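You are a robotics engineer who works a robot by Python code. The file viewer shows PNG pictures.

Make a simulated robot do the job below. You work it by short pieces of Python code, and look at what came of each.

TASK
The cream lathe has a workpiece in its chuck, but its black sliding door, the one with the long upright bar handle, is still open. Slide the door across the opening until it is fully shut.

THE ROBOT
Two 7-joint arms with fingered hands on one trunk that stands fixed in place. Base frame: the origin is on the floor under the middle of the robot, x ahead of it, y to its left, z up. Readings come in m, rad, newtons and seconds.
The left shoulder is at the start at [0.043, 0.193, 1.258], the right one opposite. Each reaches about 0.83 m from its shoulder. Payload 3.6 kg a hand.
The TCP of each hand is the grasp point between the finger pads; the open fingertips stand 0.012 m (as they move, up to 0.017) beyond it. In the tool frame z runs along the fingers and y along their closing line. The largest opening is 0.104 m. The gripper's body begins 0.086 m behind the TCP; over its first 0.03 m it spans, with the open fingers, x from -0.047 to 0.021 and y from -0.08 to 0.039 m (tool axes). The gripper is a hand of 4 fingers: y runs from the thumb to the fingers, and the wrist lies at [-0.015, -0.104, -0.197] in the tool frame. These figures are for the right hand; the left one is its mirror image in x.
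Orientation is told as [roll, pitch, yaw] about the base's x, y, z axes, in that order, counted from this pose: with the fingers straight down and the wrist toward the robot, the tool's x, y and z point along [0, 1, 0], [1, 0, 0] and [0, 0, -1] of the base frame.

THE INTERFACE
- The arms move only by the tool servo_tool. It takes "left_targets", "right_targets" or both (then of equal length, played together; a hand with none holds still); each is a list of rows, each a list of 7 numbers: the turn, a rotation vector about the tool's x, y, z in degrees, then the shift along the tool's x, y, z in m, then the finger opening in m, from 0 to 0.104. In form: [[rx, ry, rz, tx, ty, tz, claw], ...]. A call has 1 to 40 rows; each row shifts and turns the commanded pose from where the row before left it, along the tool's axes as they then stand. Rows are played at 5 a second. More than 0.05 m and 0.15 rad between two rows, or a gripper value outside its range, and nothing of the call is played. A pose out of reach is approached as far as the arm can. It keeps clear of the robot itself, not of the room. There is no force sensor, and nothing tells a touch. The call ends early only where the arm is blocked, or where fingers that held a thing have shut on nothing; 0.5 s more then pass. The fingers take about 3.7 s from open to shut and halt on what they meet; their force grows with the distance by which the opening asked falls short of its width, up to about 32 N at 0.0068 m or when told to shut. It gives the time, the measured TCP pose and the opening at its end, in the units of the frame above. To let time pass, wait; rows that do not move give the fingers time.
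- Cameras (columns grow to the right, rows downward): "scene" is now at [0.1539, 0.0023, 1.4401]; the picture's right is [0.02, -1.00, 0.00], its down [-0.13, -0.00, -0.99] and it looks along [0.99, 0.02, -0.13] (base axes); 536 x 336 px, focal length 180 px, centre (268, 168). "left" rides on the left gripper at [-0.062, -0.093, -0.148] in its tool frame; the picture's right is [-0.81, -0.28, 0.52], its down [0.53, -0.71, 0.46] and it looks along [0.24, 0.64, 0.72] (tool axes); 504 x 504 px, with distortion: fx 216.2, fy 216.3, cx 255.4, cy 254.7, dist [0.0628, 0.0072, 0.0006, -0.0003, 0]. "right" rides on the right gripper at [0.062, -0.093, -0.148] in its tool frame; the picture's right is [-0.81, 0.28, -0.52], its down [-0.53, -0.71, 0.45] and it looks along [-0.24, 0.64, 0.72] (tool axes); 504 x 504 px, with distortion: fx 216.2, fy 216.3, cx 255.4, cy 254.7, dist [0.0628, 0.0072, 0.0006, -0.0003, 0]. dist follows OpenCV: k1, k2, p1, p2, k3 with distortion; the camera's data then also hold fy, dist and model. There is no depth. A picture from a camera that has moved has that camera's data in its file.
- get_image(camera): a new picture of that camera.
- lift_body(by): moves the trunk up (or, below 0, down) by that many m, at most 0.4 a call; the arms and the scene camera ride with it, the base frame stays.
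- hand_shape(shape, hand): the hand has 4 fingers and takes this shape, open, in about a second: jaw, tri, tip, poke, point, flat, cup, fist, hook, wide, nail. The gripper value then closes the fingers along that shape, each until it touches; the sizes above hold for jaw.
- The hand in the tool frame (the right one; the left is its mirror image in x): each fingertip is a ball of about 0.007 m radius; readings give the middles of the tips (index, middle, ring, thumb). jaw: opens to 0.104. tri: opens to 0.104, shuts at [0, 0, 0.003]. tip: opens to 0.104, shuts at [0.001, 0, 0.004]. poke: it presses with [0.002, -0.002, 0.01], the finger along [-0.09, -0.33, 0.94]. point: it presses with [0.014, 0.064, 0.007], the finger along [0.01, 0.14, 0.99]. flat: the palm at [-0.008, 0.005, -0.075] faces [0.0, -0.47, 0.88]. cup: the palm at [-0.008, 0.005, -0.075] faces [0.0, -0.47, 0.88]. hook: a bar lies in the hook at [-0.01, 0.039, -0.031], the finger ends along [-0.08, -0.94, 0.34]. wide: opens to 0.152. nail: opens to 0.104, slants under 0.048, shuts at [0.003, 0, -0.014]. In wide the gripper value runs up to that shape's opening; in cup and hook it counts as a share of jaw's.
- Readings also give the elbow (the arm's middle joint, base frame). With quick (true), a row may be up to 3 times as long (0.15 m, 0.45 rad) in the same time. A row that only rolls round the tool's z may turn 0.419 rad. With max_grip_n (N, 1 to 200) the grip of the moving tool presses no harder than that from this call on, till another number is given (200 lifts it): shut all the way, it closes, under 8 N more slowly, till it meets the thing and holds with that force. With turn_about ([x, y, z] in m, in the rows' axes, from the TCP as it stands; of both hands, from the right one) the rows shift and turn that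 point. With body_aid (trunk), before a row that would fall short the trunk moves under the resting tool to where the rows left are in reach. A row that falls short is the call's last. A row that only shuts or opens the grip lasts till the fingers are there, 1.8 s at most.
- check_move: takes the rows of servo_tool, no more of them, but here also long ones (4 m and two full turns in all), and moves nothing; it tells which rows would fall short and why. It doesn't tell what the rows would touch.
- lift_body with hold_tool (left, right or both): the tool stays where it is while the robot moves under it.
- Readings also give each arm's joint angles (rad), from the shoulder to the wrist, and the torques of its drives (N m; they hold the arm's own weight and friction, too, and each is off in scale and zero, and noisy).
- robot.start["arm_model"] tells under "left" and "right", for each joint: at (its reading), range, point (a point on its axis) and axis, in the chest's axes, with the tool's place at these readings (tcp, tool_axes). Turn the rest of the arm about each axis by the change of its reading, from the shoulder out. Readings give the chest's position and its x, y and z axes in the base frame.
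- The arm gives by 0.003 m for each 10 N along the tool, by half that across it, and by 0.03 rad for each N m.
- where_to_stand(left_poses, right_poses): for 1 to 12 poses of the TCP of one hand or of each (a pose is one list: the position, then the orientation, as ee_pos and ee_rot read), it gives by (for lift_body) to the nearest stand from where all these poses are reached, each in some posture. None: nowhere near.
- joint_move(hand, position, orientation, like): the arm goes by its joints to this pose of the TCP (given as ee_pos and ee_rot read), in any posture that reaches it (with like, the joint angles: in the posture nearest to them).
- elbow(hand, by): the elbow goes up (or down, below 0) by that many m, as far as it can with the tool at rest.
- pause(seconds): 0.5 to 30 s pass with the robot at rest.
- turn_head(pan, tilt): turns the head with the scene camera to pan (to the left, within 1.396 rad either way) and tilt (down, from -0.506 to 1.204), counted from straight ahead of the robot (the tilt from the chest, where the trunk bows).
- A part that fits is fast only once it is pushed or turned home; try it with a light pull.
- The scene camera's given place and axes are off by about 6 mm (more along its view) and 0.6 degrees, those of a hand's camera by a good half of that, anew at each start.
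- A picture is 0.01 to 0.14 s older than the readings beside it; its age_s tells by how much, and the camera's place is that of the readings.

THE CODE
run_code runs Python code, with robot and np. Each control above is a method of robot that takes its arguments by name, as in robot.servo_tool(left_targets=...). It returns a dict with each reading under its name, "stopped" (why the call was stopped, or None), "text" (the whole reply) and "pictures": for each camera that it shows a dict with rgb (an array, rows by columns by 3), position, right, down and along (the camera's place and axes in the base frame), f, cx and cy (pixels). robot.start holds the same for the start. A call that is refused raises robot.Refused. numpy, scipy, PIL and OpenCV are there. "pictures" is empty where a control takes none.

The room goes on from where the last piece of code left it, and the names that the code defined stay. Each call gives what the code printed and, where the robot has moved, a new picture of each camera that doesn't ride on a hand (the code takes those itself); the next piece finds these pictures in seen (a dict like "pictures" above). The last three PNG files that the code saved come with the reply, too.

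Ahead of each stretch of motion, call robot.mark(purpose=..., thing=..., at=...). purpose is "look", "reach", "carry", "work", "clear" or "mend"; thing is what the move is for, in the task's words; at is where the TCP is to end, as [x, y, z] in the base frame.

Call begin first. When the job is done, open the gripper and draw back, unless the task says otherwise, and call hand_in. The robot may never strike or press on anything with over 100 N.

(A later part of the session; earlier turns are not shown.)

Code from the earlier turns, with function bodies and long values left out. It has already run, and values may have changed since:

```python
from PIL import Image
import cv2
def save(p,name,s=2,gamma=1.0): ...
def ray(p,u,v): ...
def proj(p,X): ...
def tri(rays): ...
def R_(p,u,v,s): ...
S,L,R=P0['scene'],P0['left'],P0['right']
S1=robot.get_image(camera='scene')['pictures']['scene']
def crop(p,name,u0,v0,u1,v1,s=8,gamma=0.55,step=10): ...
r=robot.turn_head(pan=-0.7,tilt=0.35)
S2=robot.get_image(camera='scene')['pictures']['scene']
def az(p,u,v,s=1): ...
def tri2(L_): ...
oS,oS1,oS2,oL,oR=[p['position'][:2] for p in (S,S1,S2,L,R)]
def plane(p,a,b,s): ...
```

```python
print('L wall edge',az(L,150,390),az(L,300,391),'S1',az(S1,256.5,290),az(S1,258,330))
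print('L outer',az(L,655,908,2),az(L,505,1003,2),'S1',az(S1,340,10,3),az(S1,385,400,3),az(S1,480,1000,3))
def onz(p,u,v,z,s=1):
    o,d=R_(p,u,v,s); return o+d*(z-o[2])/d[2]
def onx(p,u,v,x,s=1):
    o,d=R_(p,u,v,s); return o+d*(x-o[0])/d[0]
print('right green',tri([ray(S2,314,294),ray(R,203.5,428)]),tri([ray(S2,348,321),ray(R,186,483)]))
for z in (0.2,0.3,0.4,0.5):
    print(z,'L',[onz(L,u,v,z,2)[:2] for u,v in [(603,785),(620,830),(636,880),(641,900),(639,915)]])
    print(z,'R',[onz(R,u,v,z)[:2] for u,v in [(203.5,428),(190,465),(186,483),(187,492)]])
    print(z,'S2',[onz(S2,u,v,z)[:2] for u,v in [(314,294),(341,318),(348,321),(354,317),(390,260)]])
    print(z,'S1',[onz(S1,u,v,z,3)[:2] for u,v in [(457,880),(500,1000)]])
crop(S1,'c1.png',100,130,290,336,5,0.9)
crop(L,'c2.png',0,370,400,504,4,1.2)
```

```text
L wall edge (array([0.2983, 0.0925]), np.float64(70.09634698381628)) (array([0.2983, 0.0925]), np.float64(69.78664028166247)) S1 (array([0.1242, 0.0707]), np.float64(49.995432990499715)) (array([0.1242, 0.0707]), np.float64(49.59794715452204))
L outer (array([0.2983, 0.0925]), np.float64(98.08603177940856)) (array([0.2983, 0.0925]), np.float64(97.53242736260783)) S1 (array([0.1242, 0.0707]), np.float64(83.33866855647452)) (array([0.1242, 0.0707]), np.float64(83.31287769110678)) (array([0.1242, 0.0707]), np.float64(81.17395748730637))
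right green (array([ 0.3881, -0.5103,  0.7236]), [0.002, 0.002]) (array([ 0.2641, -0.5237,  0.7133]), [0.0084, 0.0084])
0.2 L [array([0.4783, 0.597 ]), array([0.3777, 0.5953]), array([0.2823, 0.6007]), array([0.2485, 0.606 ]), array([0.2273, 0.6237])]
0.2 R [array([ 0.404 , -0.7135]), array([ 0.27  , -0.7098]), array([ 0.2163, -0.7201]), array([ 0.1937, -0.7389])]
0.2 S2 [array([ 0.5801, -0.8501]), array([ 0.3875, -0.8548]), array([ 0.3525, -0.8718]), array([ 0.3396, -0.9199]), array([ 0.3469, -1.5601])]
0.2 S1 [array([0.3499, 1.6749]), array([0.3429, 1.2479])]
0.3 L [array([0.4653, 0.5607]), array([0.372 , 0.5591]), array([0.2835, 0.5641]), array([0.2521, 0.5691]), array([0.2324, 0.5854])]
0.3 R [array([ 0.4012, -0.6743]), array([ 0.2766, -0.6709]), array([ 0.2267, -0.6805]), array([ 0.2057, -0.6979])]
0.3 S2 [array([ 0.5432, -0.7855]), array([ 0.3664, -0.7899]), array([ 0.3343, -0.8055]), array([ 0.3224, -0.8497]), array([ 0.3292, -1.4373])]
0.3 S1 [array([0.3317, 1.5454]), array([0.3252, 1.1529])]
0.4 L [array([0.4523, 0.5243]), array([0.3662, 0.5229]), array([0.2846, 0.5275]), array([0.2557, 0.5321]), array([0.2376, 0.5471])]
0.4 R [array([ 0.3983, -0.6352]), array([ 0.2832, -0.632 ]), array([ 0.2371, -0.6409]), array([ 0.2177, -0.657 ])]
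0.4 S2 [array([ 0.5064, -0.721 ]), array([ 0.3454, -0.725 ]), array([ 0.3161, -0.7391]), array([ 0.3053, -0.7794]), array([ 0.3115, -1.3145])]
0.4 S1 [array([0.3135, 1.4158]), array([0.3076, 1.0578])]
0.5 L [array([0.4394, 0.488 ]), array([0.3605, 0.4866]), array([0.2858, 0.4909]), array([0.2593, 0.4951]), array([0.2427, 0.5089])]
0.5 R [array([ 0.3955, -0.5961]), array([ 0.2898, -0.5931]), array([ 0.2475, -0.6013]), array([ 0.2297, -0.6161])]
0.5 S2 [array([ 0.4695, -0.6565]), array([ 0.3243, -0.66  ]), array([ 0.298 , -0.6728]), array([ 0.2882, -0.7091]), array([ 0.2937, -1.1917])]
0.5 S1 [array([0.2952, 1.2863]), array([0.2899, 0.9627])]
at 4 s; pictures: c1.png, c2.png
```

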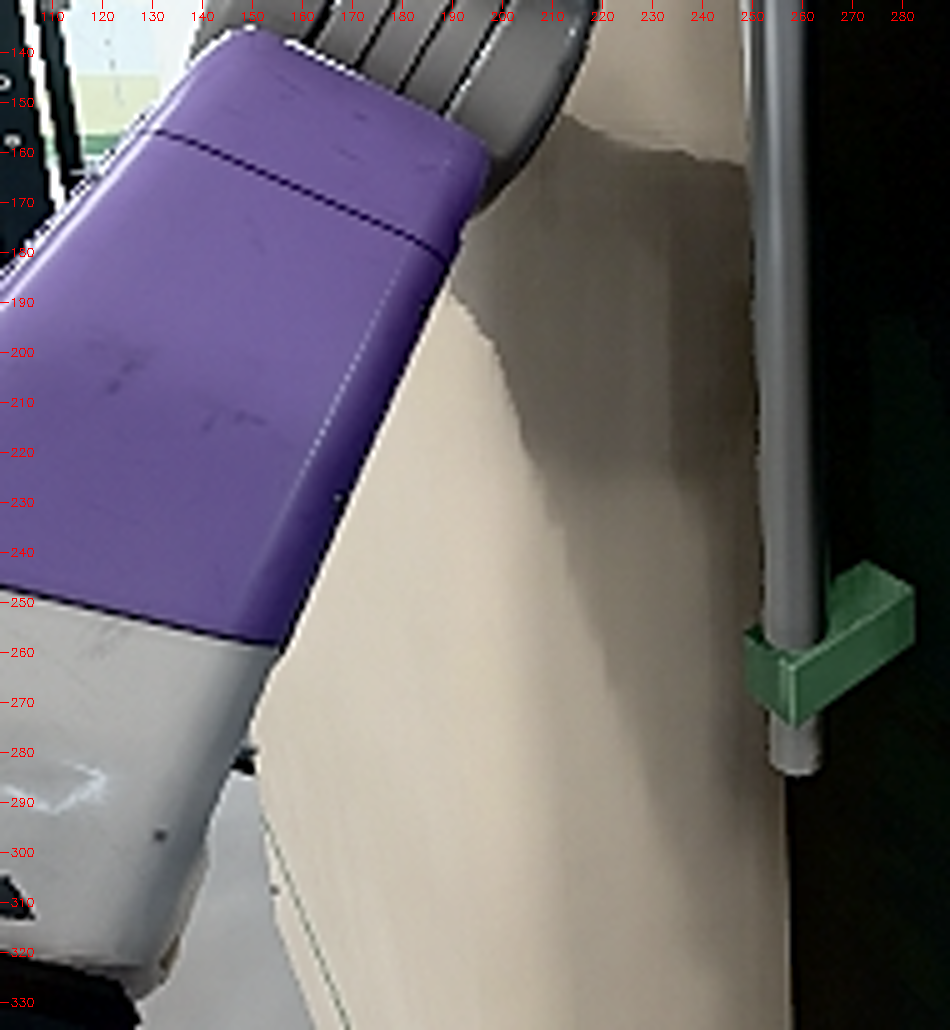

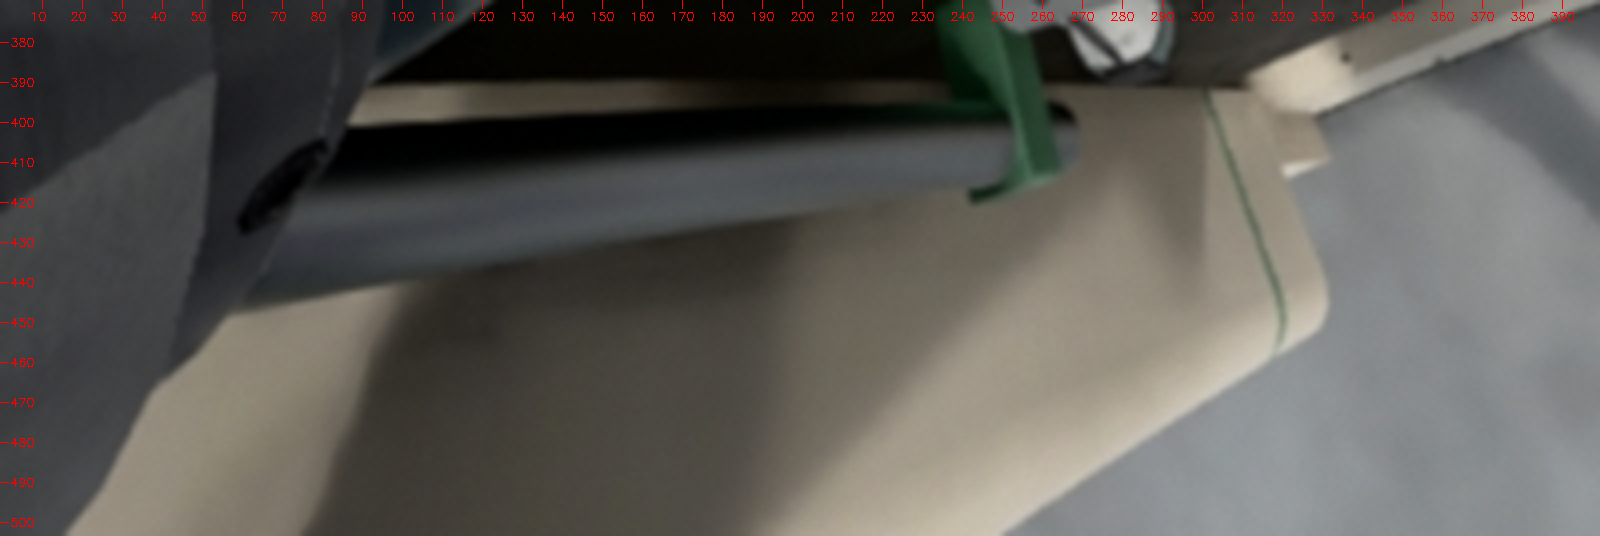

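```python
from scipy.spatial.transform import Rotation as Rot, Slerp
R0=np.array([[0,1,0],[1,0,0],[0,0,-1.]]).T
def Rof(rpy): return Rot.from_euler('xyz',rpy).as_matrix()@R0
def rpyof(Rm): return Rot.from_matrix(Rm@R0.T).as_euler('xyz')
AM=robot.start['arm_model']
st=r
def fk(side,q,st_=None):
    st_=st_ or st
    m=AM[side]; C=np.array(st_['chest axes']).T; c=np.array(st_['chest position'])
    Rm=np.eye(3);t=np.zeros(3);pts=[];axs=[]
    for i in range(7):
        p=np.array(m['point'][i]);a=np.array(m['axis'][i]);a=a/np.linalg.norm(a)
        pts.append(C@(Rm@p+t)+c);axs.append(C@Rm@a)
        Ri=cv2.Rodrigues(a*(q[i]-m['at'][i]))[0]
        t=t+Rm@(p-Ri@p);Rm=Rm@Ri
    return C@(Rm@np.array(m['tcp'])+t)+c, C@Rm@np.array(m['tool_axes']).T, np.array(pts), np.array(axs)
for s in ('left','right'):
    p,Rm,pts,axs=fk(s,st[s+'_joint angles']); print(p,rpyof(Rm)); print(pts)
def rows_from(p0,Ra,poses,grips):
    rows=[]
    for (p,Rb),g in zip(poses,grips):
        rows.append([*map(float,np.degrees(Rot.from_matrix(Ra.T@Rb).as_rotvec())),*map(float,Ra.T@(np.array(p)-p0)),float(g)])
        p0=np.array(p);Ra=Rb
    return rows
def cur(side): return np.array(st[side+'_ee_pos']),Rof(st[side+'_ee_rot'])
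def Rgrip(psi,up=True,pitch=0):
    a=np.radians(psi); z=np.array([np.cos(a),np.sin(a),0]); x=np.array([0,0,1. if up else -1.]); y=np.cross(z,x)
    Rm=np.stack([x,y,z],1)
    ax=np.cross([0,0,1],z)
    return Rot.from_rotvec(ax*np.radians(pitch)).as_matrix()@Rm   # pitch>0: fingers point down
p0,Ra=cur('right')
poses=[([0.34,0.0,1.33],Rgrip(60)),([0.366,0.349,1.28],Rgrip(70)),([0.366,0.0,1.28],Rgrip(70)),([0.366,-0.28,1.28],Rgrip(70))]
c=robot.check_move(right_targets=rows_from(p0,Ra,poses,[0.07]*4))
print(c)
```

```text
[0.3895 0.1553 1.4412] [-0.0008 -0.0001  0.0018]
[[0.0415 0.1255 1.2582]
 [0.0415 0.1935 1.2582]
 [0.0956 0.253  1.3062]
 [0.227  0.3709 1.4379]
 [0.2573 0.3182 1.5132]
 [0.285  0.1702 1.6385]
 [0.3181 0.1703 1.5945]]
[ 0.456  -0.2189  1.4696] [ 0.0003  0.0002 -0.0017]
[[ 0.0415 -0.1237  1.2582]
 [ 0.0415 -0.1917  1.2582]
 [ 0.0963 -0.25    1.3067]
 [ 0.2307 -0.3645  1.4386]
 [ 0.2793 -0.3386  1.5179]
 [ 0.3515 -0.2339  1.6669]
 [ 0.3846 -0.2339  1.6229]]
{'stopped': None, 'text': 'right hand would fall short: row 1, 2, 3, 4 (row 1: joint 4 at its end (1 is at the shoulder); short by 0.086 m and 0.506 rad; another posture of the arm reaches the last pose; with body_aid the robot looks for a place from which the rows are in reach)\nright fingertips at the last pose, as now bent (base frame): [[0.421, -0.296, 1.286], [0.423, -0.296, 1.269], [0.421, -0.299, 1.252], [0.311, -0.257, 1.28]]', 'right hand would fall short': 'row 1, 2, 3, 4 (row 1: joint 4 at its end (1 is at the shoulder); short by 0.086 m and 0.506 rad; another posture of the arm reaches the last pose; with body_aid the robot looks for a place from which the rows are in reach)', 'right fingertips at the last pose, as now bent (base frame)': [[0.421, -0.296, 1.286], [0.423, -0.296, 1.269], [0.421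, -0.299, 1.252], [0.311, -0.257, 1.28]], 'pictures': {}}
at 4 s; pictures: scene
```

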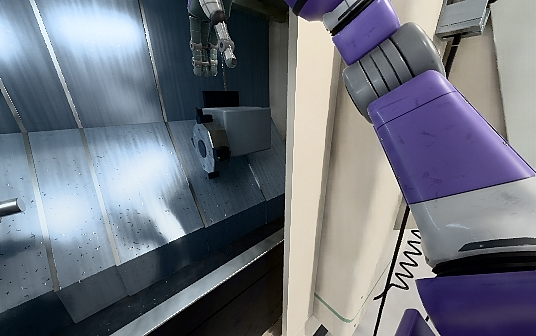

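```python
import time
for q4 in (2.0,2.2,2.4,2.513):
    q=np.array(st['left_joint angles']);q[3]=q4;pts=fk('left',q)[2];print(q4,np.linalg.norm(pts[5]-pts[1]))
def jac(side,q):
    p,Rm,pts,axs=fk(side,q)
    return p,Rm,pts,np.vstack([np.cross(axs,p-pts).T,axs.T])
def ik(side,q,pt,Rt,it=30,k=0.0):
    lim=np.array(AM[side]['range']);q=np.array(q,float);mid=lim.mean(1);hw=(lim[:,1]-lim[:,0])/2
    for i in range(it):
        p,Rm,pts,J=jac(side,q)
        e=np.r_[pt-p,cv2.Rodrigues(Rt@Rm.T)[0][:,0]]
        if np.linalg.norm(e)<1e-4 and i>0: break
        W=np.ones(7)
        for _ in range(3):
            Jw=J*W;Ji=Jw.T@np.linalg.inv(Jw@Jw.T+1e-4*np.eye(6));dq=Ji@e
            if k and i==0: dq+=(np.eye(7)-Ji@Jw)@(-k*((q-mid)/hw)**3*W)
            bad=((q+dq<lim[:,0])&(q<=lim[:,0]+1e-6))|((q+dq>lim[:,1])&(q>=lim[:,1]-1e-6))
            if not (bad&(W>0)).any():break
            W[bad]=0
        dq*=min(1,0.2/max(1e-9,abs(dq).max()))
        q=np.clip(q+dq,lim[:,0],lim[:,1])
    return q,np.linalg.norm(e)
def sd_env(P,yb=0.349,bar=True):
    P=np.atleast_2d(P);x,y,z=P.T
    def quad(dx,dy,r): # region dx<0,dy<0
        a=np.stack([dx+r,dy+r],1);return np.linalg.norm(np.maximum(a,0),axis=1)+np.minimum(a.max(1),0)-r
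    d={'Lh':quad(0.25-x,0.41-y,0.04),'Rh':quad(0.25-x,y+0.51,0.04),'jamb':quad(0.395-x,y+0.366,0.0),'door':quad(0.432-x,yb-0.144-y,0)}
    if bar:
        d['bar']=np.sqrt((x-0.366)**2+(y-yb)**2+np.maximum(1.12-z,0)**2)-0.015
        a=np.abs(P-[0.39,yb,1.17])-[0.043,0.018,0.016];d['brk']=np.linalg.norm(np.maximum(a,0),axis=1)
    return d
def sd_self(P):
    P=np.atleast_2d(P)
    def box(c,h,r):
        a=np.abs(P-c)-np.array(h)+r;return np.linalg.norm(np.maximum(a,0),axis=1)+np.minimum(a.max(1),0)-r
    return {'head':box([0.06,0,1.44],[0.1,0.1,0.08],0.05),'chest':box([0,0,1.1],[0.11,0.12,0.24],0.05)}
def armpts(side,q):
    p,Rm,pts,axs=fk(side,q);sx=1 if side=='right' else -1
    A=[(pts[1]+(pts[3]-pts[1])*t,0.045) for t in (0.4,0.6,0.8,1)]+[(pts[3]+(pts[5]-pts[3])*t,0.05) for t in (.2,.4,.6,.8,1)]
    A+=[(p+Rm@np.array([sx*a,b,c]),r_) for a,b,c,r_ in [(-.015,-.07,-.153,.04),(-.015,-.04,-.115,.035),(.062,-.093,-.148,.025)]]
    return np.array([a for a,_ in A]),np.array([b for _,b in A])
def clear(side,q,yb=0.349):
    P,rad=armpts(side,q)
    e={k:(v-rad).min() for k,v in sd_env(P,yb).items()};s={k:(v-rad).min() for k,v in sd_self(P).items()}
    ke=min(e,key=e.get);ks=min(s,key=s.get)
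    return ke,round(e[ke],3),ks,round(s[ks],3)
def interp(keys,dp=0.03,da=0.1):
    out=[]
    for (p0,Ra),(p1,Rb) in zip(keys[:-1],keys[1:]):
        p0=np.array(p0);p1=np.array(p1);rv=Rot.from_matrix(Ra.T@Rb).as_rotvec()
        n=int(np.ceil(max(np.linalg.norm(p1-p0)/dp,np.linalg.norm(rv)/da,1e-6)))
        out+=[(p0+(p1-p0)*i/n,Ra@Rot.from_rotvec(rv*i/n).as_matrix()) for i in range(1,n+1)]
    return out
def sim(side,poses,q=None,ybs=None,every=3,k=0.0,pr=True):
    q=np.array(st[side+'_joint angles']) if q is None else q;Q=[]
    for i,(p,Rm) in enumerate(poses):
        q,e=ik(side,q,p,Rm,k=k);Q.append(q)
        if pr and (i%every==0 or i==len(poses)-1):
            pts=fk(side,q)[2]
            print(i,np.round(p,2),'q',np.round(q,2),'el',np.round(pts[3],2),'wr',np.round(pts[5],2),'e%.3f'%e,*clear(side,q,0.349 if ybs is None else ybs[i]))
    return Q
def trial(side,ap,sl,k=0.0):
    A=interp([cur(side)]+ap);B=interp([ap[-1]]+sl)
    Q=sim(side,A,every=4,k=k);print(' slide');sim(side,B,Q[-1],[p[1] for p,_ in B],every=4,k=k)
    c=robot.check_move(**{side+'_targets':rows_from(*cur(side),ap+sl,[0.05]*len(ap+sl))});print(c['text'].split('\n')[0])
z=1.5
print('LEFT natural swivel')
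trial('left',[([0.29,0.32,z],Rgrip(15,False,10)),([0.366,0.349,z],Rgrip(15,False,10))],[([0.366,0.1,z],Rgrip(-60,False,10)),([0.366,-0.28,z],Rgrip(-75,False,10))])
print('RIGHT inverted')
z=1.4
trial('right',[([0.3,0.0,1.42],Rgrip(30,False,50)),([0.3,0.3,z],Rgrip(30,False,15)),([0.366,0.349,z],Rgrip(30,False,15))],[([0.366,0.0,z],Rgrip(30,False,15)),([0.366,-0.28,z],Rgrip(15,False,15))])
```

```text
2.0 0.3738239527990525
2.2 0.324852304527746
2.4 0.2726967903400782
2.513 0.24203217909952873
LEFT natural swivel
0 [0.39 0.16 1.44] q [ 2.63  0.73 -1.17  1.7   1.65 -2.    1.07] el [0.22 0.38 1.43] wr [0.27 0.18 1.63] e0.000 Lh 0.013 chest 0.114
4 [0.37 0.19 1.45] q [ 2.68  0.89 -1.13  1.93  1.57 -1.99  1.41] el [0.19 0.42 1.42] wr [0.21 0.2  1.61] e0.000 Lh 0.023 chest 0.125
8 [0.35 0.22 1.47] q [ 2.79  1.01 -1.18  2.12  1.48 -2.01  1.75] el [0.15 0.44 1.41] wr [0.16 0.21 1.58] e0.000 Lh 0.054 head 0.099
12 [0.33 0.25 1.48] q [ 2.97  1.1  -1.39  2.27  1.36 -2.01  2.08] el [0.12 0.46 1.41] wr [0.14 0.21 1.55] e0.018 Lh 0.084 head 0.078
16 [0.31 0.28 1.49] q [ 2.97  1.21 -1.53  2.32  1.07 -2.01  2.3 ] el [0.11 0.48 1.38] wr [0.17 0.23 1.52] e0.076 bar 0.075 head 0.098
20 [0.29 0.31 1.5 ] q [ 2.97  1.31 -1.66  2.26  0.8  -2.01  2.48] el [0.1  0.49 1.35] wr [0.2  0.27 1.51] e0.134 Lh 0.029 head 0.143
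24 [0.37 0.35 1.5 ] q [ 2.97  1.15 -1.8   2.13  0.76 -2.01  2.66] el [0.12 0.47 1.39] wr [0.26 0.25 1.52] e0.076 bar 0.001 chest 0.139
 slide
0 [0.37 0.33 1.5 ] q [ 2.97  1.16 -1.73  2.2   0.84 -2.01  2.68] el [0.12 0.47 1.39] wr [0.23 0.23 1.52] e0.061 bar 0.016 head 0.127
4 [0.37 0.26 1.5 ] q [ 2.97  1.11 -1.46  2.36  1.17 -1.95  2.74] el [0.12 0.46 1.4 ] wr [0.15 0.2  1.52] e0.000 bar 0.073 head 0.062
8 [0.37 0.19 1.5 ] q [ 2.91  1.15 -1.37  2.37  1.3  -1.63  2.67] el [0.12 0.47 1.39] wr [0.14 0.21 1.52] e0.000 bar 0.073 head 0.07
12 [0.37 0.12 1.5 ] q [ 2.8   1.16 -1.33  2.33  1.39 -1.27  2.55] el [0.13 0.47 1.38] wr [0.17 0.22 1.52] e0.000 Lh 0.068 head 0.084
16 [0.37 0.01 1.5 ] q [ 2.77  0.89 -1.35  2.29  1.28 -1.19  2.73] el [0.18 0.42 1.43] wr [0.18 0.14 1.52] e0.000 Lh 0.033 head 0.028
20 [ 0.37 -0.1   1.5 ] q [ 2.76  0.52 -1.39  2.14  1.14 -1.2   2.92] el [0.22 0.32 1.48] wr [0.2  0.04 1.52] e0.000 Lh 0.058 head -0.001
24 [ 0.37 -0.22  1.5 ] q [ 2.75  0.18 -1.42  1.87  1.04 -1.15  2.97] el [0.24 0.22 1.5 ] wr [ 0.21 -0.06  1.52] e0.000 bar 0.073 head 0.01
26 [ 0.37 -0.28  1.5 ] q [ 2.74  0.02 -1.43  1.7   1.02 -1.1   2.95] el [0.25 0.17 1.49] wr [ 0.21 -0.12  1.52] e0.000 bar 0.073 head 0.019
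left hand would fall short: row 1, 2, 3, 4 (row 1: joint 1, 6 at its end (1 is at the shoulder); short by 0.094 m and 1.012 rad; the last pose is in reach with the trunk moved by 0.05 m; with body_aid the robot looks for a place from which the rows are in reach)
RIGHT inverted
0 [ 0.45 -0.21  1.47] q [ 2.6   0.7  -1.2   1.36 -1.6   1.93 -2.56] el [ 0.23 -0.37  1.43] wr [ 0.34 -0.23  1.66] e0.000 jamb 0.076 chest 0.11
4 [ 0.42 -0.17  1.46] q [ 2.54  0.76 -1.09  1.59 -1.49  1.81 -2.71] el [ 0.23 -0.39  1.42] wr [ 0.3  -0.22  1.64] e0.000 Rh 0.088 chest 0.115
8 [ 0.39 -0.13  1.45] q [ 2.47  0.79 -0.99  1.75 -1.39  1.67 -2.9 ] el [ 0.23 -0.4   1.4 ] wr [ 0.27 -0.21  1.62] e0.000 Rh 0.08 head 0.112
12 [ 0.36 -0.09  1.44] q [ 2.1   0.43 -0.36  1.92 -1.55  2.01 -3.  ] el [ 0.32 -0.31  1.35] wr [ 0.24 -0.19  1.6 ] e0.018 jamb 0.049 head 0.072
16 [ 0.34 -0.05  1.43] q [ 2.08  0.25 -0.25  2.11 -1.41  2.01 -3.  ] el [ 0.34 -0.26  1.34] wr [ 0.19 -0.17  1.57] e0.068 jamb 0.075 head 0.031
20 [ 0.31 -0.01  1.42] q [ 2.09  0.03 -0.16  2.26 -1.27  2.01 -3.  ] el [ 0.34 -0.2   1.35] wr [ 0.14 -0.15  1.55] e0.117 jamb 0.132 head -0.027
24 [0.3  0.08 1.41] q [ 2.1  -0.18 -0.27  2.39 -1.51  2.01 -3.  ] el [ 0.33 -0.13  1.35] wr [ 0.1  -0.11  1.51] e0.144 jamb 0.2 head -0.075
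28 [0.3  0.19 1.41] q [ 2.97  0.31 -1.69  2.14 -1.83  0.38 -3.  ] el [ 0.19 -0.26  1.53] wr [0.19 0.02 1.47] e0.045 jamb 0.186 head -0.016
32 [0.3 0.3 1.4] q [ 2.87  0.02 -1.6   1.89 -2.22  0.52 -2.82] el [ 0.22 -0.17  1.52] wr [0.19 0.12 1.47] e0.000 bar 0.145 head -0.014
35 [0.37 0.35 1.4 ] q [ 2.83 -0.14 -1.73  1.57 -2.15  0.33 -2.95] el [ 0.23 -0.12  1.5 ] wr [0.26 0.17 1.47] e0.000 bar 0.064 head 0.013
 slide
0 [0.37 0.32 1.4 ] q [ 2.81 -0.04 -1.72  1.68 -2.19  0.35 -2.94] el [ 0.23 -0.15  1.5 ] wr [0.26 0.14 1.47] e0.000 bar 0.064 head 0.03
4 [0.37 0.2  1.4 ] q [ 2.84  0.33 -1.75  2.03 -2.22  0.33 -2.96] el [ 0.22 -0.27  1.5 ] wr [0.26 0.02 1.47] e0.000 bar 0.064 head 0.04
8 [0.37 0.09 1.4 ] q [ 2.97  0.67 -1.95  2.27 -2.23  0.16 -3.  ] el [ 0.18 -0.36  1.48] wr [ 0.26 -0.09  1.45] e0.019 bar 0.057 head 0.052
12 [ 0.37 -0.03  1.4 ] q [ 2.97  0.91 -2.12  2.42 -2.43  0.1  -3.  ] el [ 0.16 -0.42  1.44] wr [ 0.26 -0.16  1.4 ] e0.083 bar 0.02 head 0.088
16 [ 0.37 -0.14  1.4 ] q [ 2.97  1.06 -2.3   2.45 -2.6   0.11 -3.  ] el [ 0.14 -0.45  1.4 ] wr [ 0.28 -0.2   1.37] e0.154 bar -0.002 head 0.13
20 [ 0.37 -0.25  1.4 ] q [ 2.97  1.11 -2.56  2.02 -2.86 -0.3  -2.92] el [ 0.14 -0.46  1.38] wr [ 0.38 -0.31  1.35] e0.222 door -0.039 chest 0.137
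21 [ 0.37 -0.28  1.4 ] q [ 2.97  1.07 -2.57  1.89 -2.86 -0.39 -2.89] el [ 0.14 -0.46  1.39] wr [ 0.4  -0.33  1.37] e0.236 door -0.061 chest 0.135
right hand would fall short: row 1, 2, 3, 4, 5 (row 1: joint 6, 7 at its end (1 is at the shoulder); short by 0.123 m and 0.995 rad; another posture of the arm reaches the last pose; with body_aid the robot looks for a place from which the rows are in reach)
at 4 s; pictures: scene
```

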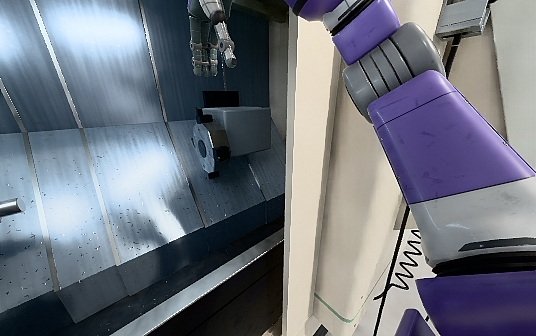

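```python
def rodv(a,th):
    a=np.asarray(a,float);th=np.asarray(th,float)
    a=np.broadcast_to(a,th.shape+(3,))
    K=np.zeros(th.shape+(3,3));K[...,0,1]=-a[...,2];K[...,0,2]=a[...,1];K[...,1,0]=a[...,2];K[...,1,2]=-a[...,0];K[...,2,0]=-a[...,1];K[...,2,1]=a[...,0]
    return np.eye(3)+np.sin(th)[...,None,None]*K+(1-np.cos(th))[...,None,None]*(K@K)
Z={}
for s in ('left','right'):
    Z[s]=fk(s,np.zeros(7));C=np.array(st['chest axes']).T
    print(s);print((Z[s][2]-st['chest position'])@C);print(Z[s][3]@C);print(C.T@Z[s][1])
```

```text
left
[[ 0.02    0.1246 -0.    ]
 [ 0.02    0.1926 -0.    ]
 [ 0.02    0.1926 -0.0936]
 [ 0.0491  0.1926 -0.312 ]
 [ 0.02    0.1926 -0.4042]
 [ 0.02    0.1926 -0.6001]
 [ 0.0199  0.1926 -0.6551]]
[[ 0.     -1.      0.    ]
 [ 1.      0.      0.    ]
 [ 0.      0.      1.    ]
 [ 0.     -1.      0.    ]
 [ 0.      0.      1.    ]
 [ 0.0001 -1.      0.0001]
 [-0.      0.0001  1.    ]]
[[-0.0002  0.7986 -0.6018]
 [ 1.      0.     -0.0002]
 [-0.0001 -0.6018 -0.7986]]
right
[[ 0.02   -0.1246 -0.    ]
 [ 0.02   -0.1926 -0.    ]
 [ 0.02   -0.1926 -0.0936]
 [ 0.0491 -0.1926 -0.312 ]
 [ 0.02   -0.1926 -0.4042]
 [ 0.02   -0.1926 -0.6   ]
 [ 0.0199 -0.1926 -0.655 ]]
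[[ 0.     -1.      0.    ]
 [-1.      0.      0.0001]
 [-0.0001 -0.0001 -1.    ]
 [-0.     -1.      0.    ]
 [-0.     -0.     -1.    ]
 [ 0.     -1.      0.0001]
 [ 0.     -0.     -1.    ]]
[[ 0.      0.7986 -0.6018]
 [ 1.     -0.0001  0.    ]
 [ 0.     -0.6018 -0.7986]]
at 4 s; pictures: none, as the robot has not moved
```

```python
T0=np.array([[0,0.7986,-0.6018],[1,0,0],[0,-0.6018,-0.7986]])
e0=np.array([0.0291,0,-0.312]);f0=np.array([-0.0291,0,-0.288]);l1=np.linalg.norm(e0);l2=np.linalg.norm(f0)
off=np.arctan(0.0291/0.312)+np.arctan(0.0291/0.288)
SW=np.radians(np.arange(0,360,4.))
def aik(side,p,Rm,sw=SW,br=None,dz=0):
    sg=1 if side=='left' else -1
    C=np.array(st['chest axes']).T;c=np.array(st['chest position'])+[0,0,dz]
    sh=c+C@[0.02,sg*0.1926,0]
    w=p+Rm@[sg*0.015,-0.1045,-0.1972]
    d=w-sh;D=np.linalg.norm(d);cc=(D*D-l1*l1-l2*l2)/(2*l1*l2)
    if abs(cc)>1: return None
    q4=np.arccos(cc)+off
    if q4>2.513: return None
    w0=e0+rodv([0,-1,0],q4)@f0;u0=w0/D;n0=np.array([0,1.,0]);B0=np.stack([u0,n0,np.cross(u0,n0)],1)
    u=d/D;a=np.cross([0,0,1.],u);a/=np.linalg.norm(a);b=np.cross(u,a)
    n=np.cos(sw)[:,None]*a+sg*np.sin(sw)[:,None]*b
    B=np.stack([np.broadcast_to(u,n.shape),n,np.cross(u,n)],2)
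    Rs=B@B0.T;el=sh+Rs@e0;M=C.T@Rs
    # M=Ry(a)Rx(b)Rz(c)
    q2=np.arcsin(np.clip(-M[:,1,2],-1,1));q1=-np.arctan2(M[:,0,2],M[:,2,2]);q3=np.arctan2(M[:,1,0],M[:,1,1])
    W=np.transpose(M@rodv([0,-1,0],q4),(0,2,1))@(C.T@Rm@T0.T)
    br=br if br is not None else -sg   # sign of q6
    s=-br
    b6=s*np.arccos(np.clip(W[:,2,2],-1,1));q5=np.arctan2(s*W[:,1,2],s*W[:,0,2]);q7=np.arctan2(s*W[:,2,1],-s*W[:,2,0])
    Q=np.stack([q1,sg*q2,sg*q3,np.full_like(q1,q4),sg*q5,-b6,sg*q7],1)
    return Q,sh,el,w
def score(side,p,Rm,yb,br=None,dz=0,sw=SW):
    o=aik(side,np.array(p,float),Rm,sw,br,dz)
    if o is None: return None
    Q,sh,el,w=o;lim=np.array(AM[side]['range']);sx=1 if side=='right' else -1
    jm=np.minimum(Q-lim[:,0],lim[:,1]-Q).min(1)
    P=[sh+(el-sh)*t for t in (.4,.6,.8,1)]+[el+(w-el)*t for t in (.2,.4,.6,.8,1)]+[np.broadcast_to(p+Rm@np.array([sx*a,b,c]),el.shape) for a,b,c in [(-.015,-.07,-.153),(-.015,-.04,-.115),(.062,-.093,-.148)]]
    rad=np.array([.045]*4+[.04,.05,.05,.05,.05,.04,.035,.025]);P=np.stack(P,1);n=len(el)
    e=np.min([v.reshape(n,-1)-rad for v in sd_env(P.reshape(-1,3),yb).values()],axis=(0,2))
    s=np.min([v.reshape(n,-1)-rad for v in sd_self(P.reshape(-1,3)-[0,0,dz]).values()],axis=(0,2))
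    return dict(Q=Q,el=el,w=w,jm=jm,env=e,self=s,tot=np.minimum(np.minimum(e,s),jm*0.2))
for s in ('left','right'):
    o=score(s,*cur(s),0.349);i=np.argmin(np.linalg.norm(o['el']-st[s+'_elbow'],axis=1));print(np.degrees(SW[i]),o['Q'][i],st[s+'_joint angles'])
def best(side,p,Rm,yb,dz=0,brs=(1,-1)):
    b=-1
    for br in brs:
        o=score(side,p,Rm,yb,br,dz)
        if o is not None: b=max(b,o['tot'].max())
    return b
YB=[0.349,0.25,0.15,0.05,-0.05,-0.15,-0.22,-0.29]
res=[]
t0=time.time()
for side in ('left','right'):
  for up in (False,True):
    for z in (1.26,1.35,1.45,1.55):
      for pitch in (-40,-20,0,20,40):
        psis=np.arange(-90,91,15)
        Mx=np.array([[best(side,[0.366,y,z],Rgrip(ps,up,pitch),y) for y in YB] for ps in psis])
        res.append((side,up,z,pitch,Mx))
        cst=Mx.min(1)
        if Mx.max(0).min()>0.015: print(side,up,z,pitch,'const',psis[cst.argmax()],round(cst.max(),3),'var',round(Mx.max(0).min(),3),psis[Mx.argmax(0)])
print(time.time()-t0)
```

```text
76.0 [ 2.5967  0.6791 -1.1476  1.6378  1.6553 -2.025   0.9902] [2.618, 0.688, -1.175, 1.641, 1.672, -2.011, 0.99]
68.0 [ 2.6132  0.6728 -1.2227  1.2823 -1.6273  1.9654 -2.5309] [2.616, 0.672, -1.225, 1.29, -1.623, 1.967, -2.522]
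left False 1.26 -40 const -90 -0.086 var 0.028 [ 45  45  30 -15 -30 -45 -90 -90]
left False 1.35 -40 const -90 -1.0 var 0.031 [ 45  45  30   0 -30 -90 -90 -90]
left False 1.35 20 const -90 -0.087 var 0.015 [ 45 -60 -90 -90 -90 -90 -90 -90]
left False 1.35 40 const -45 -0.032 var 0.02 [ 45 -60 -75 -90 -90 -90 -90 -90]
left False 1.45 -40 const -90 -1.0 var 0.023 [ 45  45  15   0 -15 -90 -90 -90]
left False 1.45 0 const -75 -0.075 var 0.024 [ 45  60 -75 -90 -90 -90 -90 -90]
left False 1.45 20 const -45 -0.042 var 0.038 [ 45 -60 -75 -75 -90 -90 -90 -90]
left False 1.45 40 const -45 -0.031 var 0.02 [ 30 -60 -60 -75 -90 -90 -90 -90]
left False 1.55 -40 const -75 -0.055 var 0.019 [ 30  30 -90 -90 -90 -90 -90 -90]
left False 1.55 -20 const -60 -0.042 var 0.039 [ 45 -60 -75 -90 -90 -90 -90 -90]
left False 1.55 0 const -45 -0.022 var 0.048 [ 30 -45 -60 -75 -90 -90 -90 -90]
left False 1.55 20 const -45 -0.035 var 0.038 [ 45 -45 -60 -90 -90 -90 -90 -90]
left True 1.26 40 const -15 -0.069 var 0.021 [ 30   0 -15 -45 -45 -45 -45 -30]
left True 1.35 20 const -15 -0.04 var 0.023 [ 90   0 -30 -45 -45 -45 -45 -45]
left True 1.35 40 const 15 -0.006 var 0.038 [ 45  15   0 -45 -45 -45 -45 -30]
left True 1.45 -20 const -30 -0.085 var 0.015 [ 90  90 -30 -45 -45 -45 -45 -45]
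left True 1.45 0 const -15 -0.034 var 0.031 [ 90   0 -15 -45 -45 -45 -45 -45]
left True 1.45 20 const 0 -0.01 var 0.054 [ 45  15   0 -30 -45 -30 -30 -45]
left True 1.45 40 const 15 -0.021 var 0.038 [ 45  45   0   0 -45 -45   0 -45]
left True 1.55 -40 const 0 -0.057 var 0.03 [ 90  90 -30 -30 -30 -30 -30 -30]
left True 1.55 -20 const 0 -0.029 var 0.05 [ 90   0 -15 -30 -30 -45 -45 -45]
left True 1.55 0 const 0 -0.003 var 0.056 [ 45  15   0 -15 -30 -45 -45 -45]
left True 1.55 20 const 0 -0.019 var 0.039 [ 30  15   0 -30 -30 -30 -30 -45]
right False 1.26 -40 const 30 -0.0 var 0.027 [ 30  30  30  45 -75 -90  15  15]
right False 1.26 -20 const 45 -0.039 var 0.021 [45 30 45 45 45 45 30 15]
right False 1.26 0 const 45 -0.043 var 0.042 [45 45 60 60 60 45 30 15]
right False 1.26 20 const 45 -0.031 var 0.034 [45 45 45 60 45 45 30 15]
right False 1.26 40 const 15 0.011 var 0.037 [45  0 15 30 45 30 15  0]
right False 1.35 -40 const 45 -0.018 var 0.027 [ 30  15  30  45 -75 -90  30  15]
right False 1.35 -20 const 45 -0.039 var 0.02 [45 30 45 45 45 45 30 15]
right False 1.35 0 const 45 -0.043 var 0.042 [45 45 45 60 60 45 30 15]
right False 1.35 20 const 15 0.005 var 0.044 [45 45 45 45 45 30 30  0]
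right False 1.35 40 const 15 0.016 var 0.029 [45 30 15 15  0  0  0  0]
right False 1.45 -40 const 30 -0.0 var 0.027 [30 30 30 45 45 30 30 15]
right False 1.45 -20 const 30 -0.007 var 0.04 [45 45 45 45 45 45 30 15]
right False 1.45 0 const 30 -0.007 var 0.046 [45 45 45 45 45 30 15  0]
right False 1.45 20 const 15 0.012 var 0.036 [ 45  45  30  30  15  15   0 -15]
right False 1.55 -40 const 15 0.016 var 0.032 [30 30 30 30 30 30 15  0]
right False 1.55 -20 const 15 0.003 var 0.042 [45 45 45 30 30 30 15  0]
right False 1.55 0 const 15 0.004 var 0.037 [ 45  45  45  30  15  15   0 -15]
right True 1.26 -40 const 90 0.012 var 0.022 [ 90  90  45  30  15 -30 -45 -45]
right True 1.35 -40 const -90 -1.0 var 0.022 [ 90  90  60  30   0 -30 -45 -45]
right True 1.35 20 const 90 -0.015 var 0.019 [90 90 90 90 90 90 90 75]
right True 1.35 40 const 90 0.013 var 0.026 [90 90 90 90 90 90 75 60]
right True 1.45 -40 const -90 -1.0 var 0.022 [ 90  90  90  15   0 -15 -45 -45]
right True 1.45 0 const 75 0.004 var 0.033 [90 90 90 90 90 90 75 60]
right True 1.45 20 const 75 0.011 var 0.035 [90 90 90 90 90 90 75 60]
right True 1.55 -40 const 90 0.019 var 0.019 [ 90  90  90  90  90  90  90 -30]
right True 1.55 -20 const 75 0.008 var 0.033 [90 90 90 90 90 90 75 60]
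right True 1.55 0 const 75 0.018 var 0.035 [90 90 90 90 90 75 60 45]
right True 1.55 20 const 75 -0.006 var 0.016 [90 90 90 75 60 75 75 45]
11.11766767501831
at 4 s; pictures: none, as the robot has not moved
```

```python
HP=np.array([[-.015,-.07,-.153,.04],[-.015,-.04,-.115,.035],[.062,-.093,-.148,.025],[-.012,.01,-.085,.035],[0,-.055,-.08,.025],[0,-.06,-.03,.014],[0,-.06,0,.012],[.006,.06,0,.012],[-.028,.06,0,.012],[.006,.055,-.035,.015],[-.035,.055,-.035,.015]])
def handpts(side,p,Rm):
    sx=1 if side=='right' else -1
    return np.array(p)+(HP[:,:3]*[sx,1,1])@Rm.T,HP[:,3]
def allpts(side,q):
    A,ra=armpts(side,q);p,Rm,_,_=fk(side,q);H,rh=handpts(side,p,Rm)
    return np.vstack([A[:9],H]),np.r_[ra[:9],rh]
for z,pitch,ps0,ps1 in [(1.45,10,85,70),(1.5,10,75,75),(1.38,25,88,75),(1.45,0,80,80)]:
    print('=====',z,pitch,ps0,ps1)
    ap=[([0.37,0.0,z+0.01],Rgrip(ps0,True,45)),([0.35,0.25,z],Rgrip(ps0,True,pitch)),([0.366,0.365,z],Rgrip(ps0,True,pitch))]
    sl=[([0.366,0.0,z],Rgrip(ps0,True,pitch)),([0.366,-0.26,z],Rgrip(ps1,True,pitch))]
    trial('right',ap,sl)
```

```text
4 -2.41  1.08 -0.38] el [ 0.3  -0.1   1.41] wr [0.24 0.18 1.47] e0.000 bar 0.058 chest 0.028
 slide
0 [0.37 0.34 1.45] q [ 2.37 -0.13 -1.27  1.65 -2.4   1.1  -0.37] el [ 0.31 -0.13  1.41] wr [0.24 0.15 1.47] e0.000 bar 0.073 chest 0.038
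4 [0.37 0.22 1.45] q [ 2.32  0.22 -1.21  2.01 -2.31  1.14 -0.39] el [ 0.32 -0.23  1.4 ] wr [0.24 0.04 1.47] e0.000 bar 0.073 head 0.035
8 [0.37 0.11 1.45] q [ 2.27  0.59 -1.11  2.24 -2.13  1.07 -0.52] el [ 0.29 -0.34  1.37] wr [ 0.24 -0.07  1.47] e0.000 jamb 0.061 head 0.037
12 [0.37 0.   1.45] q [ 2.2   0.99 -1.    2.32 -1.81  0.91 -0.81] el [ 0.22 -0.44  1.33] wr [ 0.24 -0.19  1.47] e0.000 Rh 0.046 head 0.092
16 [ 0.37 -0.12  1.45] q [ 2.14  1.37 -0.91  2.32 -1.48  0.85 -1.14] el [ 0.12 -0.49  1.3 ] wr [ 0.22 -0.29  1.47] e0.000 bar 0.073 chest 0.148
20 [ 0.37 -0.23  1.45] q [ 2.1   1.68 -0.91  2.18 -1.14  0.84 -1.56] el [ 0.03 -0.5   1.27] wr [ 0.2  -0.39  1.47] e0.000 bar 0.073 chest 0.152
21 [ 0.37 -0.26  1.45] q [ 2.1   1.73 -0.92  2.13 -1.08  0.85 -1.66] el [ 0.01 -0.5   1.27] wr [ 0.2  -0.41  1.47] e0.000 jamb 0.072 chest 0.151
right hand would fall short: row 3, 4 (row 3: the arm would meet the other arm; short by 0.049 m and 0.0 rad; another posture of the arm reaches the last pose; with body_aid the robot looks for a place from which the rows are in reach)
===== 1.5 10 75 75
0 [ 0.45 -0.2   1.47] q [ 2.61  0.67 -1.19  1.33 -1.58  1.95 -2.39] el [ 0.23 -0.36  1.44] wr [ 0.34 -0.23  1.67] e0.000 jamb 0.08 chest 0.108
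4 [ 0.41 -0.1   1.49] q [ 2.6   0.64 -1.08  1.54 -1.47  1.83 -1.83] el [ 0.23 -0.36  1.44] wr [ 0.29 -0.18  1.66] e0.000 jamb 0.106 chest 0.106
8 [0.37 0.   1.51] q [ 2.61  0.57 -1.04  1.74 -1.49  1.66 -1.25] el [ 0.24 -0.34  1.45] wr [ 0.23 -0.12  1.64] e0.000 jamb 0.113 chest 0.101
12 [0.36 0.11 1.51] q [ 2.58  0.4  -1.09  1.86 -1.73  1.44 -0.82] el [ 0.26 -0.29  1.46] wr [ 0.21 -0.03  1.59] e0.000 jamb 0.109 head 0.051
16 [0.35 0.22 1.5 ] q [ 2.57  0.14 -1.19  1.86 -2.1   1.32 -0.39] el [ 0.28 -0.21  1.46] wr [0.2  0.06 1.53] e0.000 door 0.135 head 0.012
20 [0.36 0.34 1.5 ] q [ 2.59 -0.2  -1.27  1.5  -2.26  1.23 -0.32] el [ 0.27 -0.1   1.46] wr [0.21 0.17 1.52] e0.000 bar 0.085 head 0.021
21 [0.37 0.36 1.5 ] q [ 2.6  -0.29 -1.28  1.36 -2.27  1.19 -0.35] el [ 0.26 -0.08  1.45] wr [0.21 0.2  1.52] e0.000 bar 0.06 head 0.006
 slide
0 [0.37 0.34 1.5 ] q [ 2.58 -0.2  -1.27  1.49 -2.26  1.22 -0.33] el [ 0.27 -0.1   1.46] wr [0.21 0.17 1.52] e0.000 bar 0.073 head 0.021
4 [0.37 0.22 1.5 ] q [ 2.53  0.15 -1.22  1.87 -2.2   1.28 -0.32] el [ 0.29 -0.21  1.45] wr [0.21 0.06 1.52] e0.000 bar 0.073 head 0.016
8 [0.37 0.11 1.5 ] q [ 2.47  0.5  -1.13  2.13 -2.06  1.26 -0.42] el [ 0.27 -0.32  1.43] wr [ 0.21 -0.05  1.52] e0.000 bar 0.073 head 0.015
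12 [0.37 0.   1.5 ] q [ 2.39  0.87 -1.    2.24 -1.83  1.16 -0.66] el [ 0.23 -0.41  1.38] wr [ 0.21 -0.16  1.52] e0.000 Rh 0.064 head 0.061
16 [ 0.37 -0.12  1.5 ] q [ 2.28  1.24 -0.89  2.2  -1.5   1.03 -1.06] el [ 0.15 -0.48  1.32] wr [ 0.21 -0.28  1.52] e0.000 bar 0.073 chest 0.143
20 [ 0.37 -0.23  1.5 ] q [ 2.17  1.51 -0.84  2.   -1.12  1.02 -1.57] el [ 0.08 -0.5   1.29] wr [ 0.21 -0.39  1.52] e0.000 jamb 0.068 chest 0.151
21 [ 0.37 -0.26  1.5 ] q [ 2.16  1.55 -0.84  1.93 -1.04  1.04 -1.69] el [ 0.06 -0.5   1.28] wr [ 0.21 -0.42  1.52] e0.000 Rh 0.058 chest 0.151
right hand would fall short: row 2, 3, 4 (row 2: the arm would meet the robot's body; short by 0.191 m and 0.454 rad; another posture of the arm reaches the last pose; with body_aid the robot looks for a place from which the rows are in reach)
===== 1.38 25 88 75
0 [ 0.45 -0.2   1.46] q [ 2.58  0.7  -1.18  1.38 -1.56  1.94 -2.39] el [ 0.23 -0.37  1.43] wr [ 0.34 -0.23  1.66] e0.000 jamb 0.075 chest 0.11
4 [ 0.41 -0.1   1.43] q [ 2.44  0.77 -1.07  1.76 -1.42  1.7  -1.85] el [ 0.24 -0.39  1.4 ] wr [ 0.3  -0.19  1.6 ] e0.000 Rh 0.081 chest 0.117
8 [0.37 0.   1.39] q [ 2.31  0.78 -1.03  2.13 -1.52  1.37 -1.32] el [ 0.25 -0.39  1.37] wr [ 0.26 -0.15  1.52] e0.000 Rh 0.075 head 0.085
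12 [0.36 0.11 1.39] q [ 2.32  0.51 -1.13  2.13 -1.79  1.27 -0.95] el [ 0.3  -0.32  1.39] wr [ 0.25 -0.05  1.49] e0.000 jamb 0.064 head 0.042
16 [0.35 0.22 1.38] q [ 2.31  0.2  -1.23  2.03 -2.1   1.22 -0.64] el [ 0.32 -0.23  1.39] wr [0.24 0.04 1.46] e0.000 jamb 0.112 head 0.031
20 [0.36 0.34 1.38] q [ 2.33 -0.14 -1.3   1.66 -2.23  1.14 -0.62] el [ 0.32 -0.12  1.39] wr [0.25 0.15 1.45] e0.000 door 0.079 chest 0.038
21 [0.37 0.36 1.38] q [ 2.33 -0.22 -1.31  1.54 -2.23  1.11 -0.65] el [ 0.31 -0.1   1.39] wr [0.26 0.18 1.45] e0.000 bar 0.053 chest 0.028
 slide
0 [0.37 0.34 1.38] q [ 2.32 -0.14 -1.3   1.65 -2.23  1.14 -0.63] el [ 0.32 -0.12  1.39] wr [0.26 0.16 1.45] e0.000 bar 0.068 chest 0.038
4 [0.37 0.22 1.38] q [ 2.28  0.21 -1.24  2.01 -2.16  1.18 -0.64] el [ 0.33 -0.23  1.38] wr [0.26 0.04 1.45] e0.000 bar 0.068 head 0.045
8 [0.37 0.11 1.38] q [ 2.22  0.58 -1.15  2.25 -1.99  1.13 -0.76] el [ 0.3  -0.34  1.36] wr [ 0.26 -0.07  1.45] e0.000 jamb 0.055 head 0.046
12 [0.37 0.   1.38] q [ 2.14  0.99 -1.03  2.35 -1.69  1.01 -1.07] el [ 0.22 -0.44  1.32] wr [ 0.26 -0.18  1.45] e0.000 Rh 0.044 head 0.096
16 [ 0.37 -0.12  1.38] q [ 2.07  1.39 -0.93  2.34 -1.38  0.95 -1.41] el [ 0.12 -0.49  1.29] wr [ 0.24 -0.28  1.45] e0.000 bar 0.068 head 0.146
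20 [ 0.37 -0.23  1.38] q [ 2.03  1.69 -0.94  2.19 -1.09  0.95 -1.83] el [ 0.02 -0.5   1.27] wr [ 0.22 -0.39  1.45] e0.000 jamb 0.066 chest 0.152
21 [ 0.37 -0.26  1.38] q [ 2.03  1.75 -0.96  2.14 -1.03  0.97 -1.93] el [ 0.01 -0.5   1.27] wr [ 0.22 -0.41  1.45] e0.000 jamb 0.062 chest 0.151
right hand would fall short: row 3 (row 3: the arm would meet the other arm; short by 0.038 m and 0.0 rad; another posture of the arm reaches the last pose; with body_aid the robot looks for a place from which the rows are in reach)
===== 1.45 0 80 80
0 [ 0.45 -0.2   1.47] q [ 2.6   0.68 -1.19  1.35 -1.57  1.95 -2.39] el [ 0.23 -0.37  1.43] wr [ 0.34 -0.23  1.66] e0.000 jamb 0.078 chest 0.109
4 [ 0.41 -0.1   1.46] q [ 2.53  0.7  -1.07  1.64 -1.44  1.78 -1.82] el [ 0.24 -0.37  1.42] wr [ 0.29 -0.18  1.63] e0.000 jamb 0.099 chest 0.111
8 [0.37 0.   1.46] q [ 2.49  0.66 -1.03  1.93 -1.49  1.55 -1.25] el [ 0.25 -0.36  1.42] wr [ 0.24 -0.13  1.59] e0.000 jamb 0.102 head 0.094
12 [0.36 0.11 1.46] q [ 2.43  0.49 -1.1   2.09 -1.85  1.3  -0.72] el [ 0.28 -0.32  1.42] wr [ 0.23 -0.05  1.53] e0.000 jamb 0.079 head 0.029
16 [0.35 0.22 1.45] q [ 2.35  0.18 -1.23  2.09 -2.43  1.29 -0.19] el [ 0.32 -0.22  1.4 ] wr [0.22 0.05 1.45] e0.000 jamb 0.12 head 0.005
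20 [0.36 0.34 1.45] q [ 2.34 -0.16 -1.31  1.73 -2.65  1.22 -0.1 ] el [ 0.31 -0.11  1.4 ] wr [0.22 0.16 1.43] e0.000 bar 0.085 chest 0.034
21 [0.37 0.36 1.45] q [ 2.34 -0.25 -1.33  1.6  -2.66  1.18 -0.11] el [ 0.3  -0.09  1.39] wr [0.23 0.19 1.43] e0.000 bar 0.058 chest 0.025
 slide
0 [0.37 0.34 1.45] q [ 2.33 -0.16 -1.32  1.72 -2.65  1.21 -0.1 ] el [ 0.31 -0.11  1.39] wr [0.23 0.16 1.43] e0.000 bar 0.072 chest 0.034
4 [0.37 0.22 1.45] q [ 2.29  0.18 -1.26  2.09 -2.57  1.25 -0.12] el [ 0.33 -0.22  1.39] wr [0.23 0.05 1.43] e0.000 bar 0.072 head 0.019
8 [0.37 0.11 1.45] q [ 2.25  0.56 -1.17  2.34 -2.42  1.16 -0.2 ] el [ 0.3  -0.34  1.37] wr [ 0.23 -0.06  1.43] e0.000 jamb 0.056 head 0.02
12 [0.37 0.   1.45] q [ 2.19  1.02 -1.06  2.45 -2.15  0.89 -0.42] el [ 0.21 -0.44  1.33] wr [ 0.23 -0.18  1.43] e0.000 Rh 0.045 head 0.073
16 [ 0.37 -0.12  1.45] q [ 2.14  1.47 -1.04  2.39 -1.58  0.58 -1.01] el [ 0.09 -0.5   1.29] wr [ 0.23 -0.29  1.43] e0.000 bar 0.072 chest 0.15
20 [ 0.37 -0.23  1.45] q [ 2.13  1.73 -1.11  2.16 -0.8   0.62 -1.87] el [ 0.02 -0.5   1.27] wr [ 0.23 -0.41  1.43] e0.000 jamb 0.058 chest 0.152
21 [ 0.37 -0.26  1.45] q [ 2.16  1.76 -1.14  2.08 -0.69  0.69 -2.01] el [ 0.01 -0.5   1.26] wr [ 0.23 -0.44  1.43] e0.000 Rh 0.039 chest 0.151
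right hand would fall short: row 3 (row 3: the arm would meet the other arm; short by 0.014 m and 0.0 rad; another posture of the arm reaches the last pose; with body_aid the robot looks for a place from which the rows are in reach)
at 4 s; pictures: scene
```

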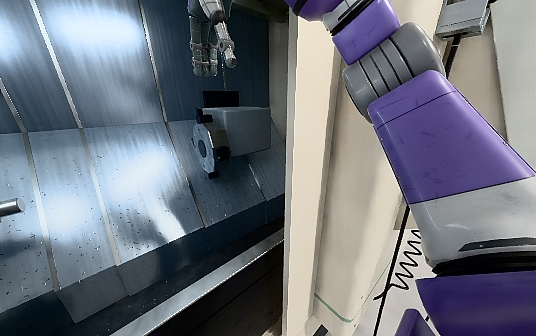

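```python
from scipy.optimize import minimize
zg=1.43;pit=10
ap=[([0.37,0.0,zg+0.01],Rgrip(85,True,45)),([0.36,0.25,zg],Rgrip(85,True,pit)),([0.366,0.37,zg],Rgrip(85,True,pit))]
QR=sim('right',interp([cur('right')]+ap),pr=False)
SP=np.vstack([allpts('right',q)[0] for q in QR[10:]]);SR=np.concatenate([allpts('right',q)[1] for q in QR[10:]])
qL0=np.clip(np.array(st['left_joint angles']),-2.007,3);limL=np.array(AM['left']['range'])
def clL(q):
    P,rad=allpts('left',q)
    e=min((v-rad).min() for v in sd_env(P).values());s=min((v-rad).min() for v in sd_self(P).values())
    o=(np.linalg.norm(P[:,None]-SP[None],axis=2)-rad[:,None]-SR[None]).min()
    return e,s,o,(P[:,0]+rad).max()
def cost(q):
    e,s,o,xm=clL(q);pen=max(0,.06-e)**2+max(0,.05-s)**2+max(0,.06-o)**2+max(0,xm-0.30)**2
    for t in (.2,.4,.6,.8):
        e,s,_,_=clL(qL0+(q-qL0)*t);pen+=max(0,min(.04,.015+.06*t)-e)**2+max(0,.04-s)**2
    return np.sum(((q-qL0)*[1,1,.8,.8,.5,.5,.4])**2)+3000*pen
sols=[]
for x0 in [qL0+[0,.8,0,.3,0,.3,0],qL0+[-.6,1.0,0,.3,0,.4,0],qL0+[0.1,.3,0,-.3,0,.5,0]]:
    o=minimize(cost,x0,bounds=list(zip(limL[:,0]+.25,limL[:,1]-.25)),method='L-BFGS-B',options=dict(maxiter=60))
    p,Rm,pts,_=fk('left',o.x);sols.append(o.x)
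    print(round(o.fun,3),np.round(o.x,2),'tcp',p,'rpy',np.degrees(rpyof(Rm)),'el',pts[3],'wr',pts[5],np.round(clL(o.x),3))
for t in np.linspace(0,1,11):
    q=qL0+(sols[0]-qL0)*t;p,Rm,pts,_=fk('left',q);print(np.round(p,3),np.round(np.degrees(rpyof(Rm))),np.round(pts[3],2),np.round(pts[5],2),np.round(clL(q),3))
```

```text
1.44 [ 2.72  1.4  -0.53  1.89  2.41 -1.76  0.97] tcp [0.1003 0.2448 1.4991] rpy [-28.3389 -31.602  -22.5366] el [0.0694 0.4983 1.3255] wr [-0.0216  0.411   1.5862] [0.136 0.123 0.061 0.175]
36.794 [ 1.03  0.36  1.88  2.26  2.05 -1.76  1.04] tcp [0.1358 0.4036 1.3334] rpy [-126.6449  -38.5825   55.8353] el [0.2176 0.3295 1.0375] wr [0.0118 0.4869 1.1668] [0.054 0.09  0.136 0.263]
1.526 [ 2.72  1.37 -0.44  1.75  2.44 -1.76  0.38] tcp [0.0805 0.2778 1.5213] rpy [  9.5973 -43.4239 -59.7188] el [0.0722 0.4969 1.3303] wr [-0.0416  0.4512  1.5926] [0.133 0.146 0.109 0.137]
[0.39  0.155 1.441] [-0. -0. -0.] [0.23 0.37 1.44] [0.28 0.17 1.64] [ 0.     0.111 -0.033  0.462]
[0.368 0.164 1.455] [-5. -1. -3.] [0.21 0.39 1.43] [0.26 0.2  1.65] [-0.005  0.116 -0.028  0.442]
[0.344 0.173 1.468] [-10.  -3.  -6.] [0.2  0.41 1.42] [0.23 0.23 1.65] [ 0.015  0.121 -0.028  0.419]
[0.319 0.183 1.48 ] [-14.  -6.  -9.] [0.19 0.42 1.42] [0.21 0.26 1.66] [ 0.023  0.126 -0.031  0.394]
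[0.291 0.194 1.491] [-18.  -9. -11.] [0.17 0.44 1.41] [0.18 0.29 1.66] [ 0.036  0.13  -0.021  0.368]
[0.262 0.204 1.499] [-21. -12. -14.] [0.15 0.45 1.4 ] [0.15 0.32 1.65] [ 0.05   0.132 -0.002  0.339]
[0.231 0.215 1.505] [-23. -16. -16.] [0.14 0.46 1.38] [0.11 0.34 1.65] [ 0.068  0.131 -0.011  0.308]
[0.199 0.224 1.508] [-25. -20. -18.] [0.12 0.48 1.37] [0.08 0.36 1.63] [ 0.084  0.133 -0.026  0.276]
[0.166 0.233 1.508] [-27. -24. -19.] [0.1  0.48 1.36] [0.05 0.38 1.62] [ 0.101  0.139 -0.005  0.243]
[0.133 0.24  1.505] [-28. -28. -21.] [0.09 0.49 1.34] [0.01 0.4  1.6 ] [0.118 0.13  0.027 0.209]
[0.1   0.245 1.499] [-28. -32. -23.] [0.07 0.5  1.33] [-0.02  0.41  1.59] [0.136 0.123 0.061 0.175]
at 4 s; pictures: none, as the robot has not moved
```

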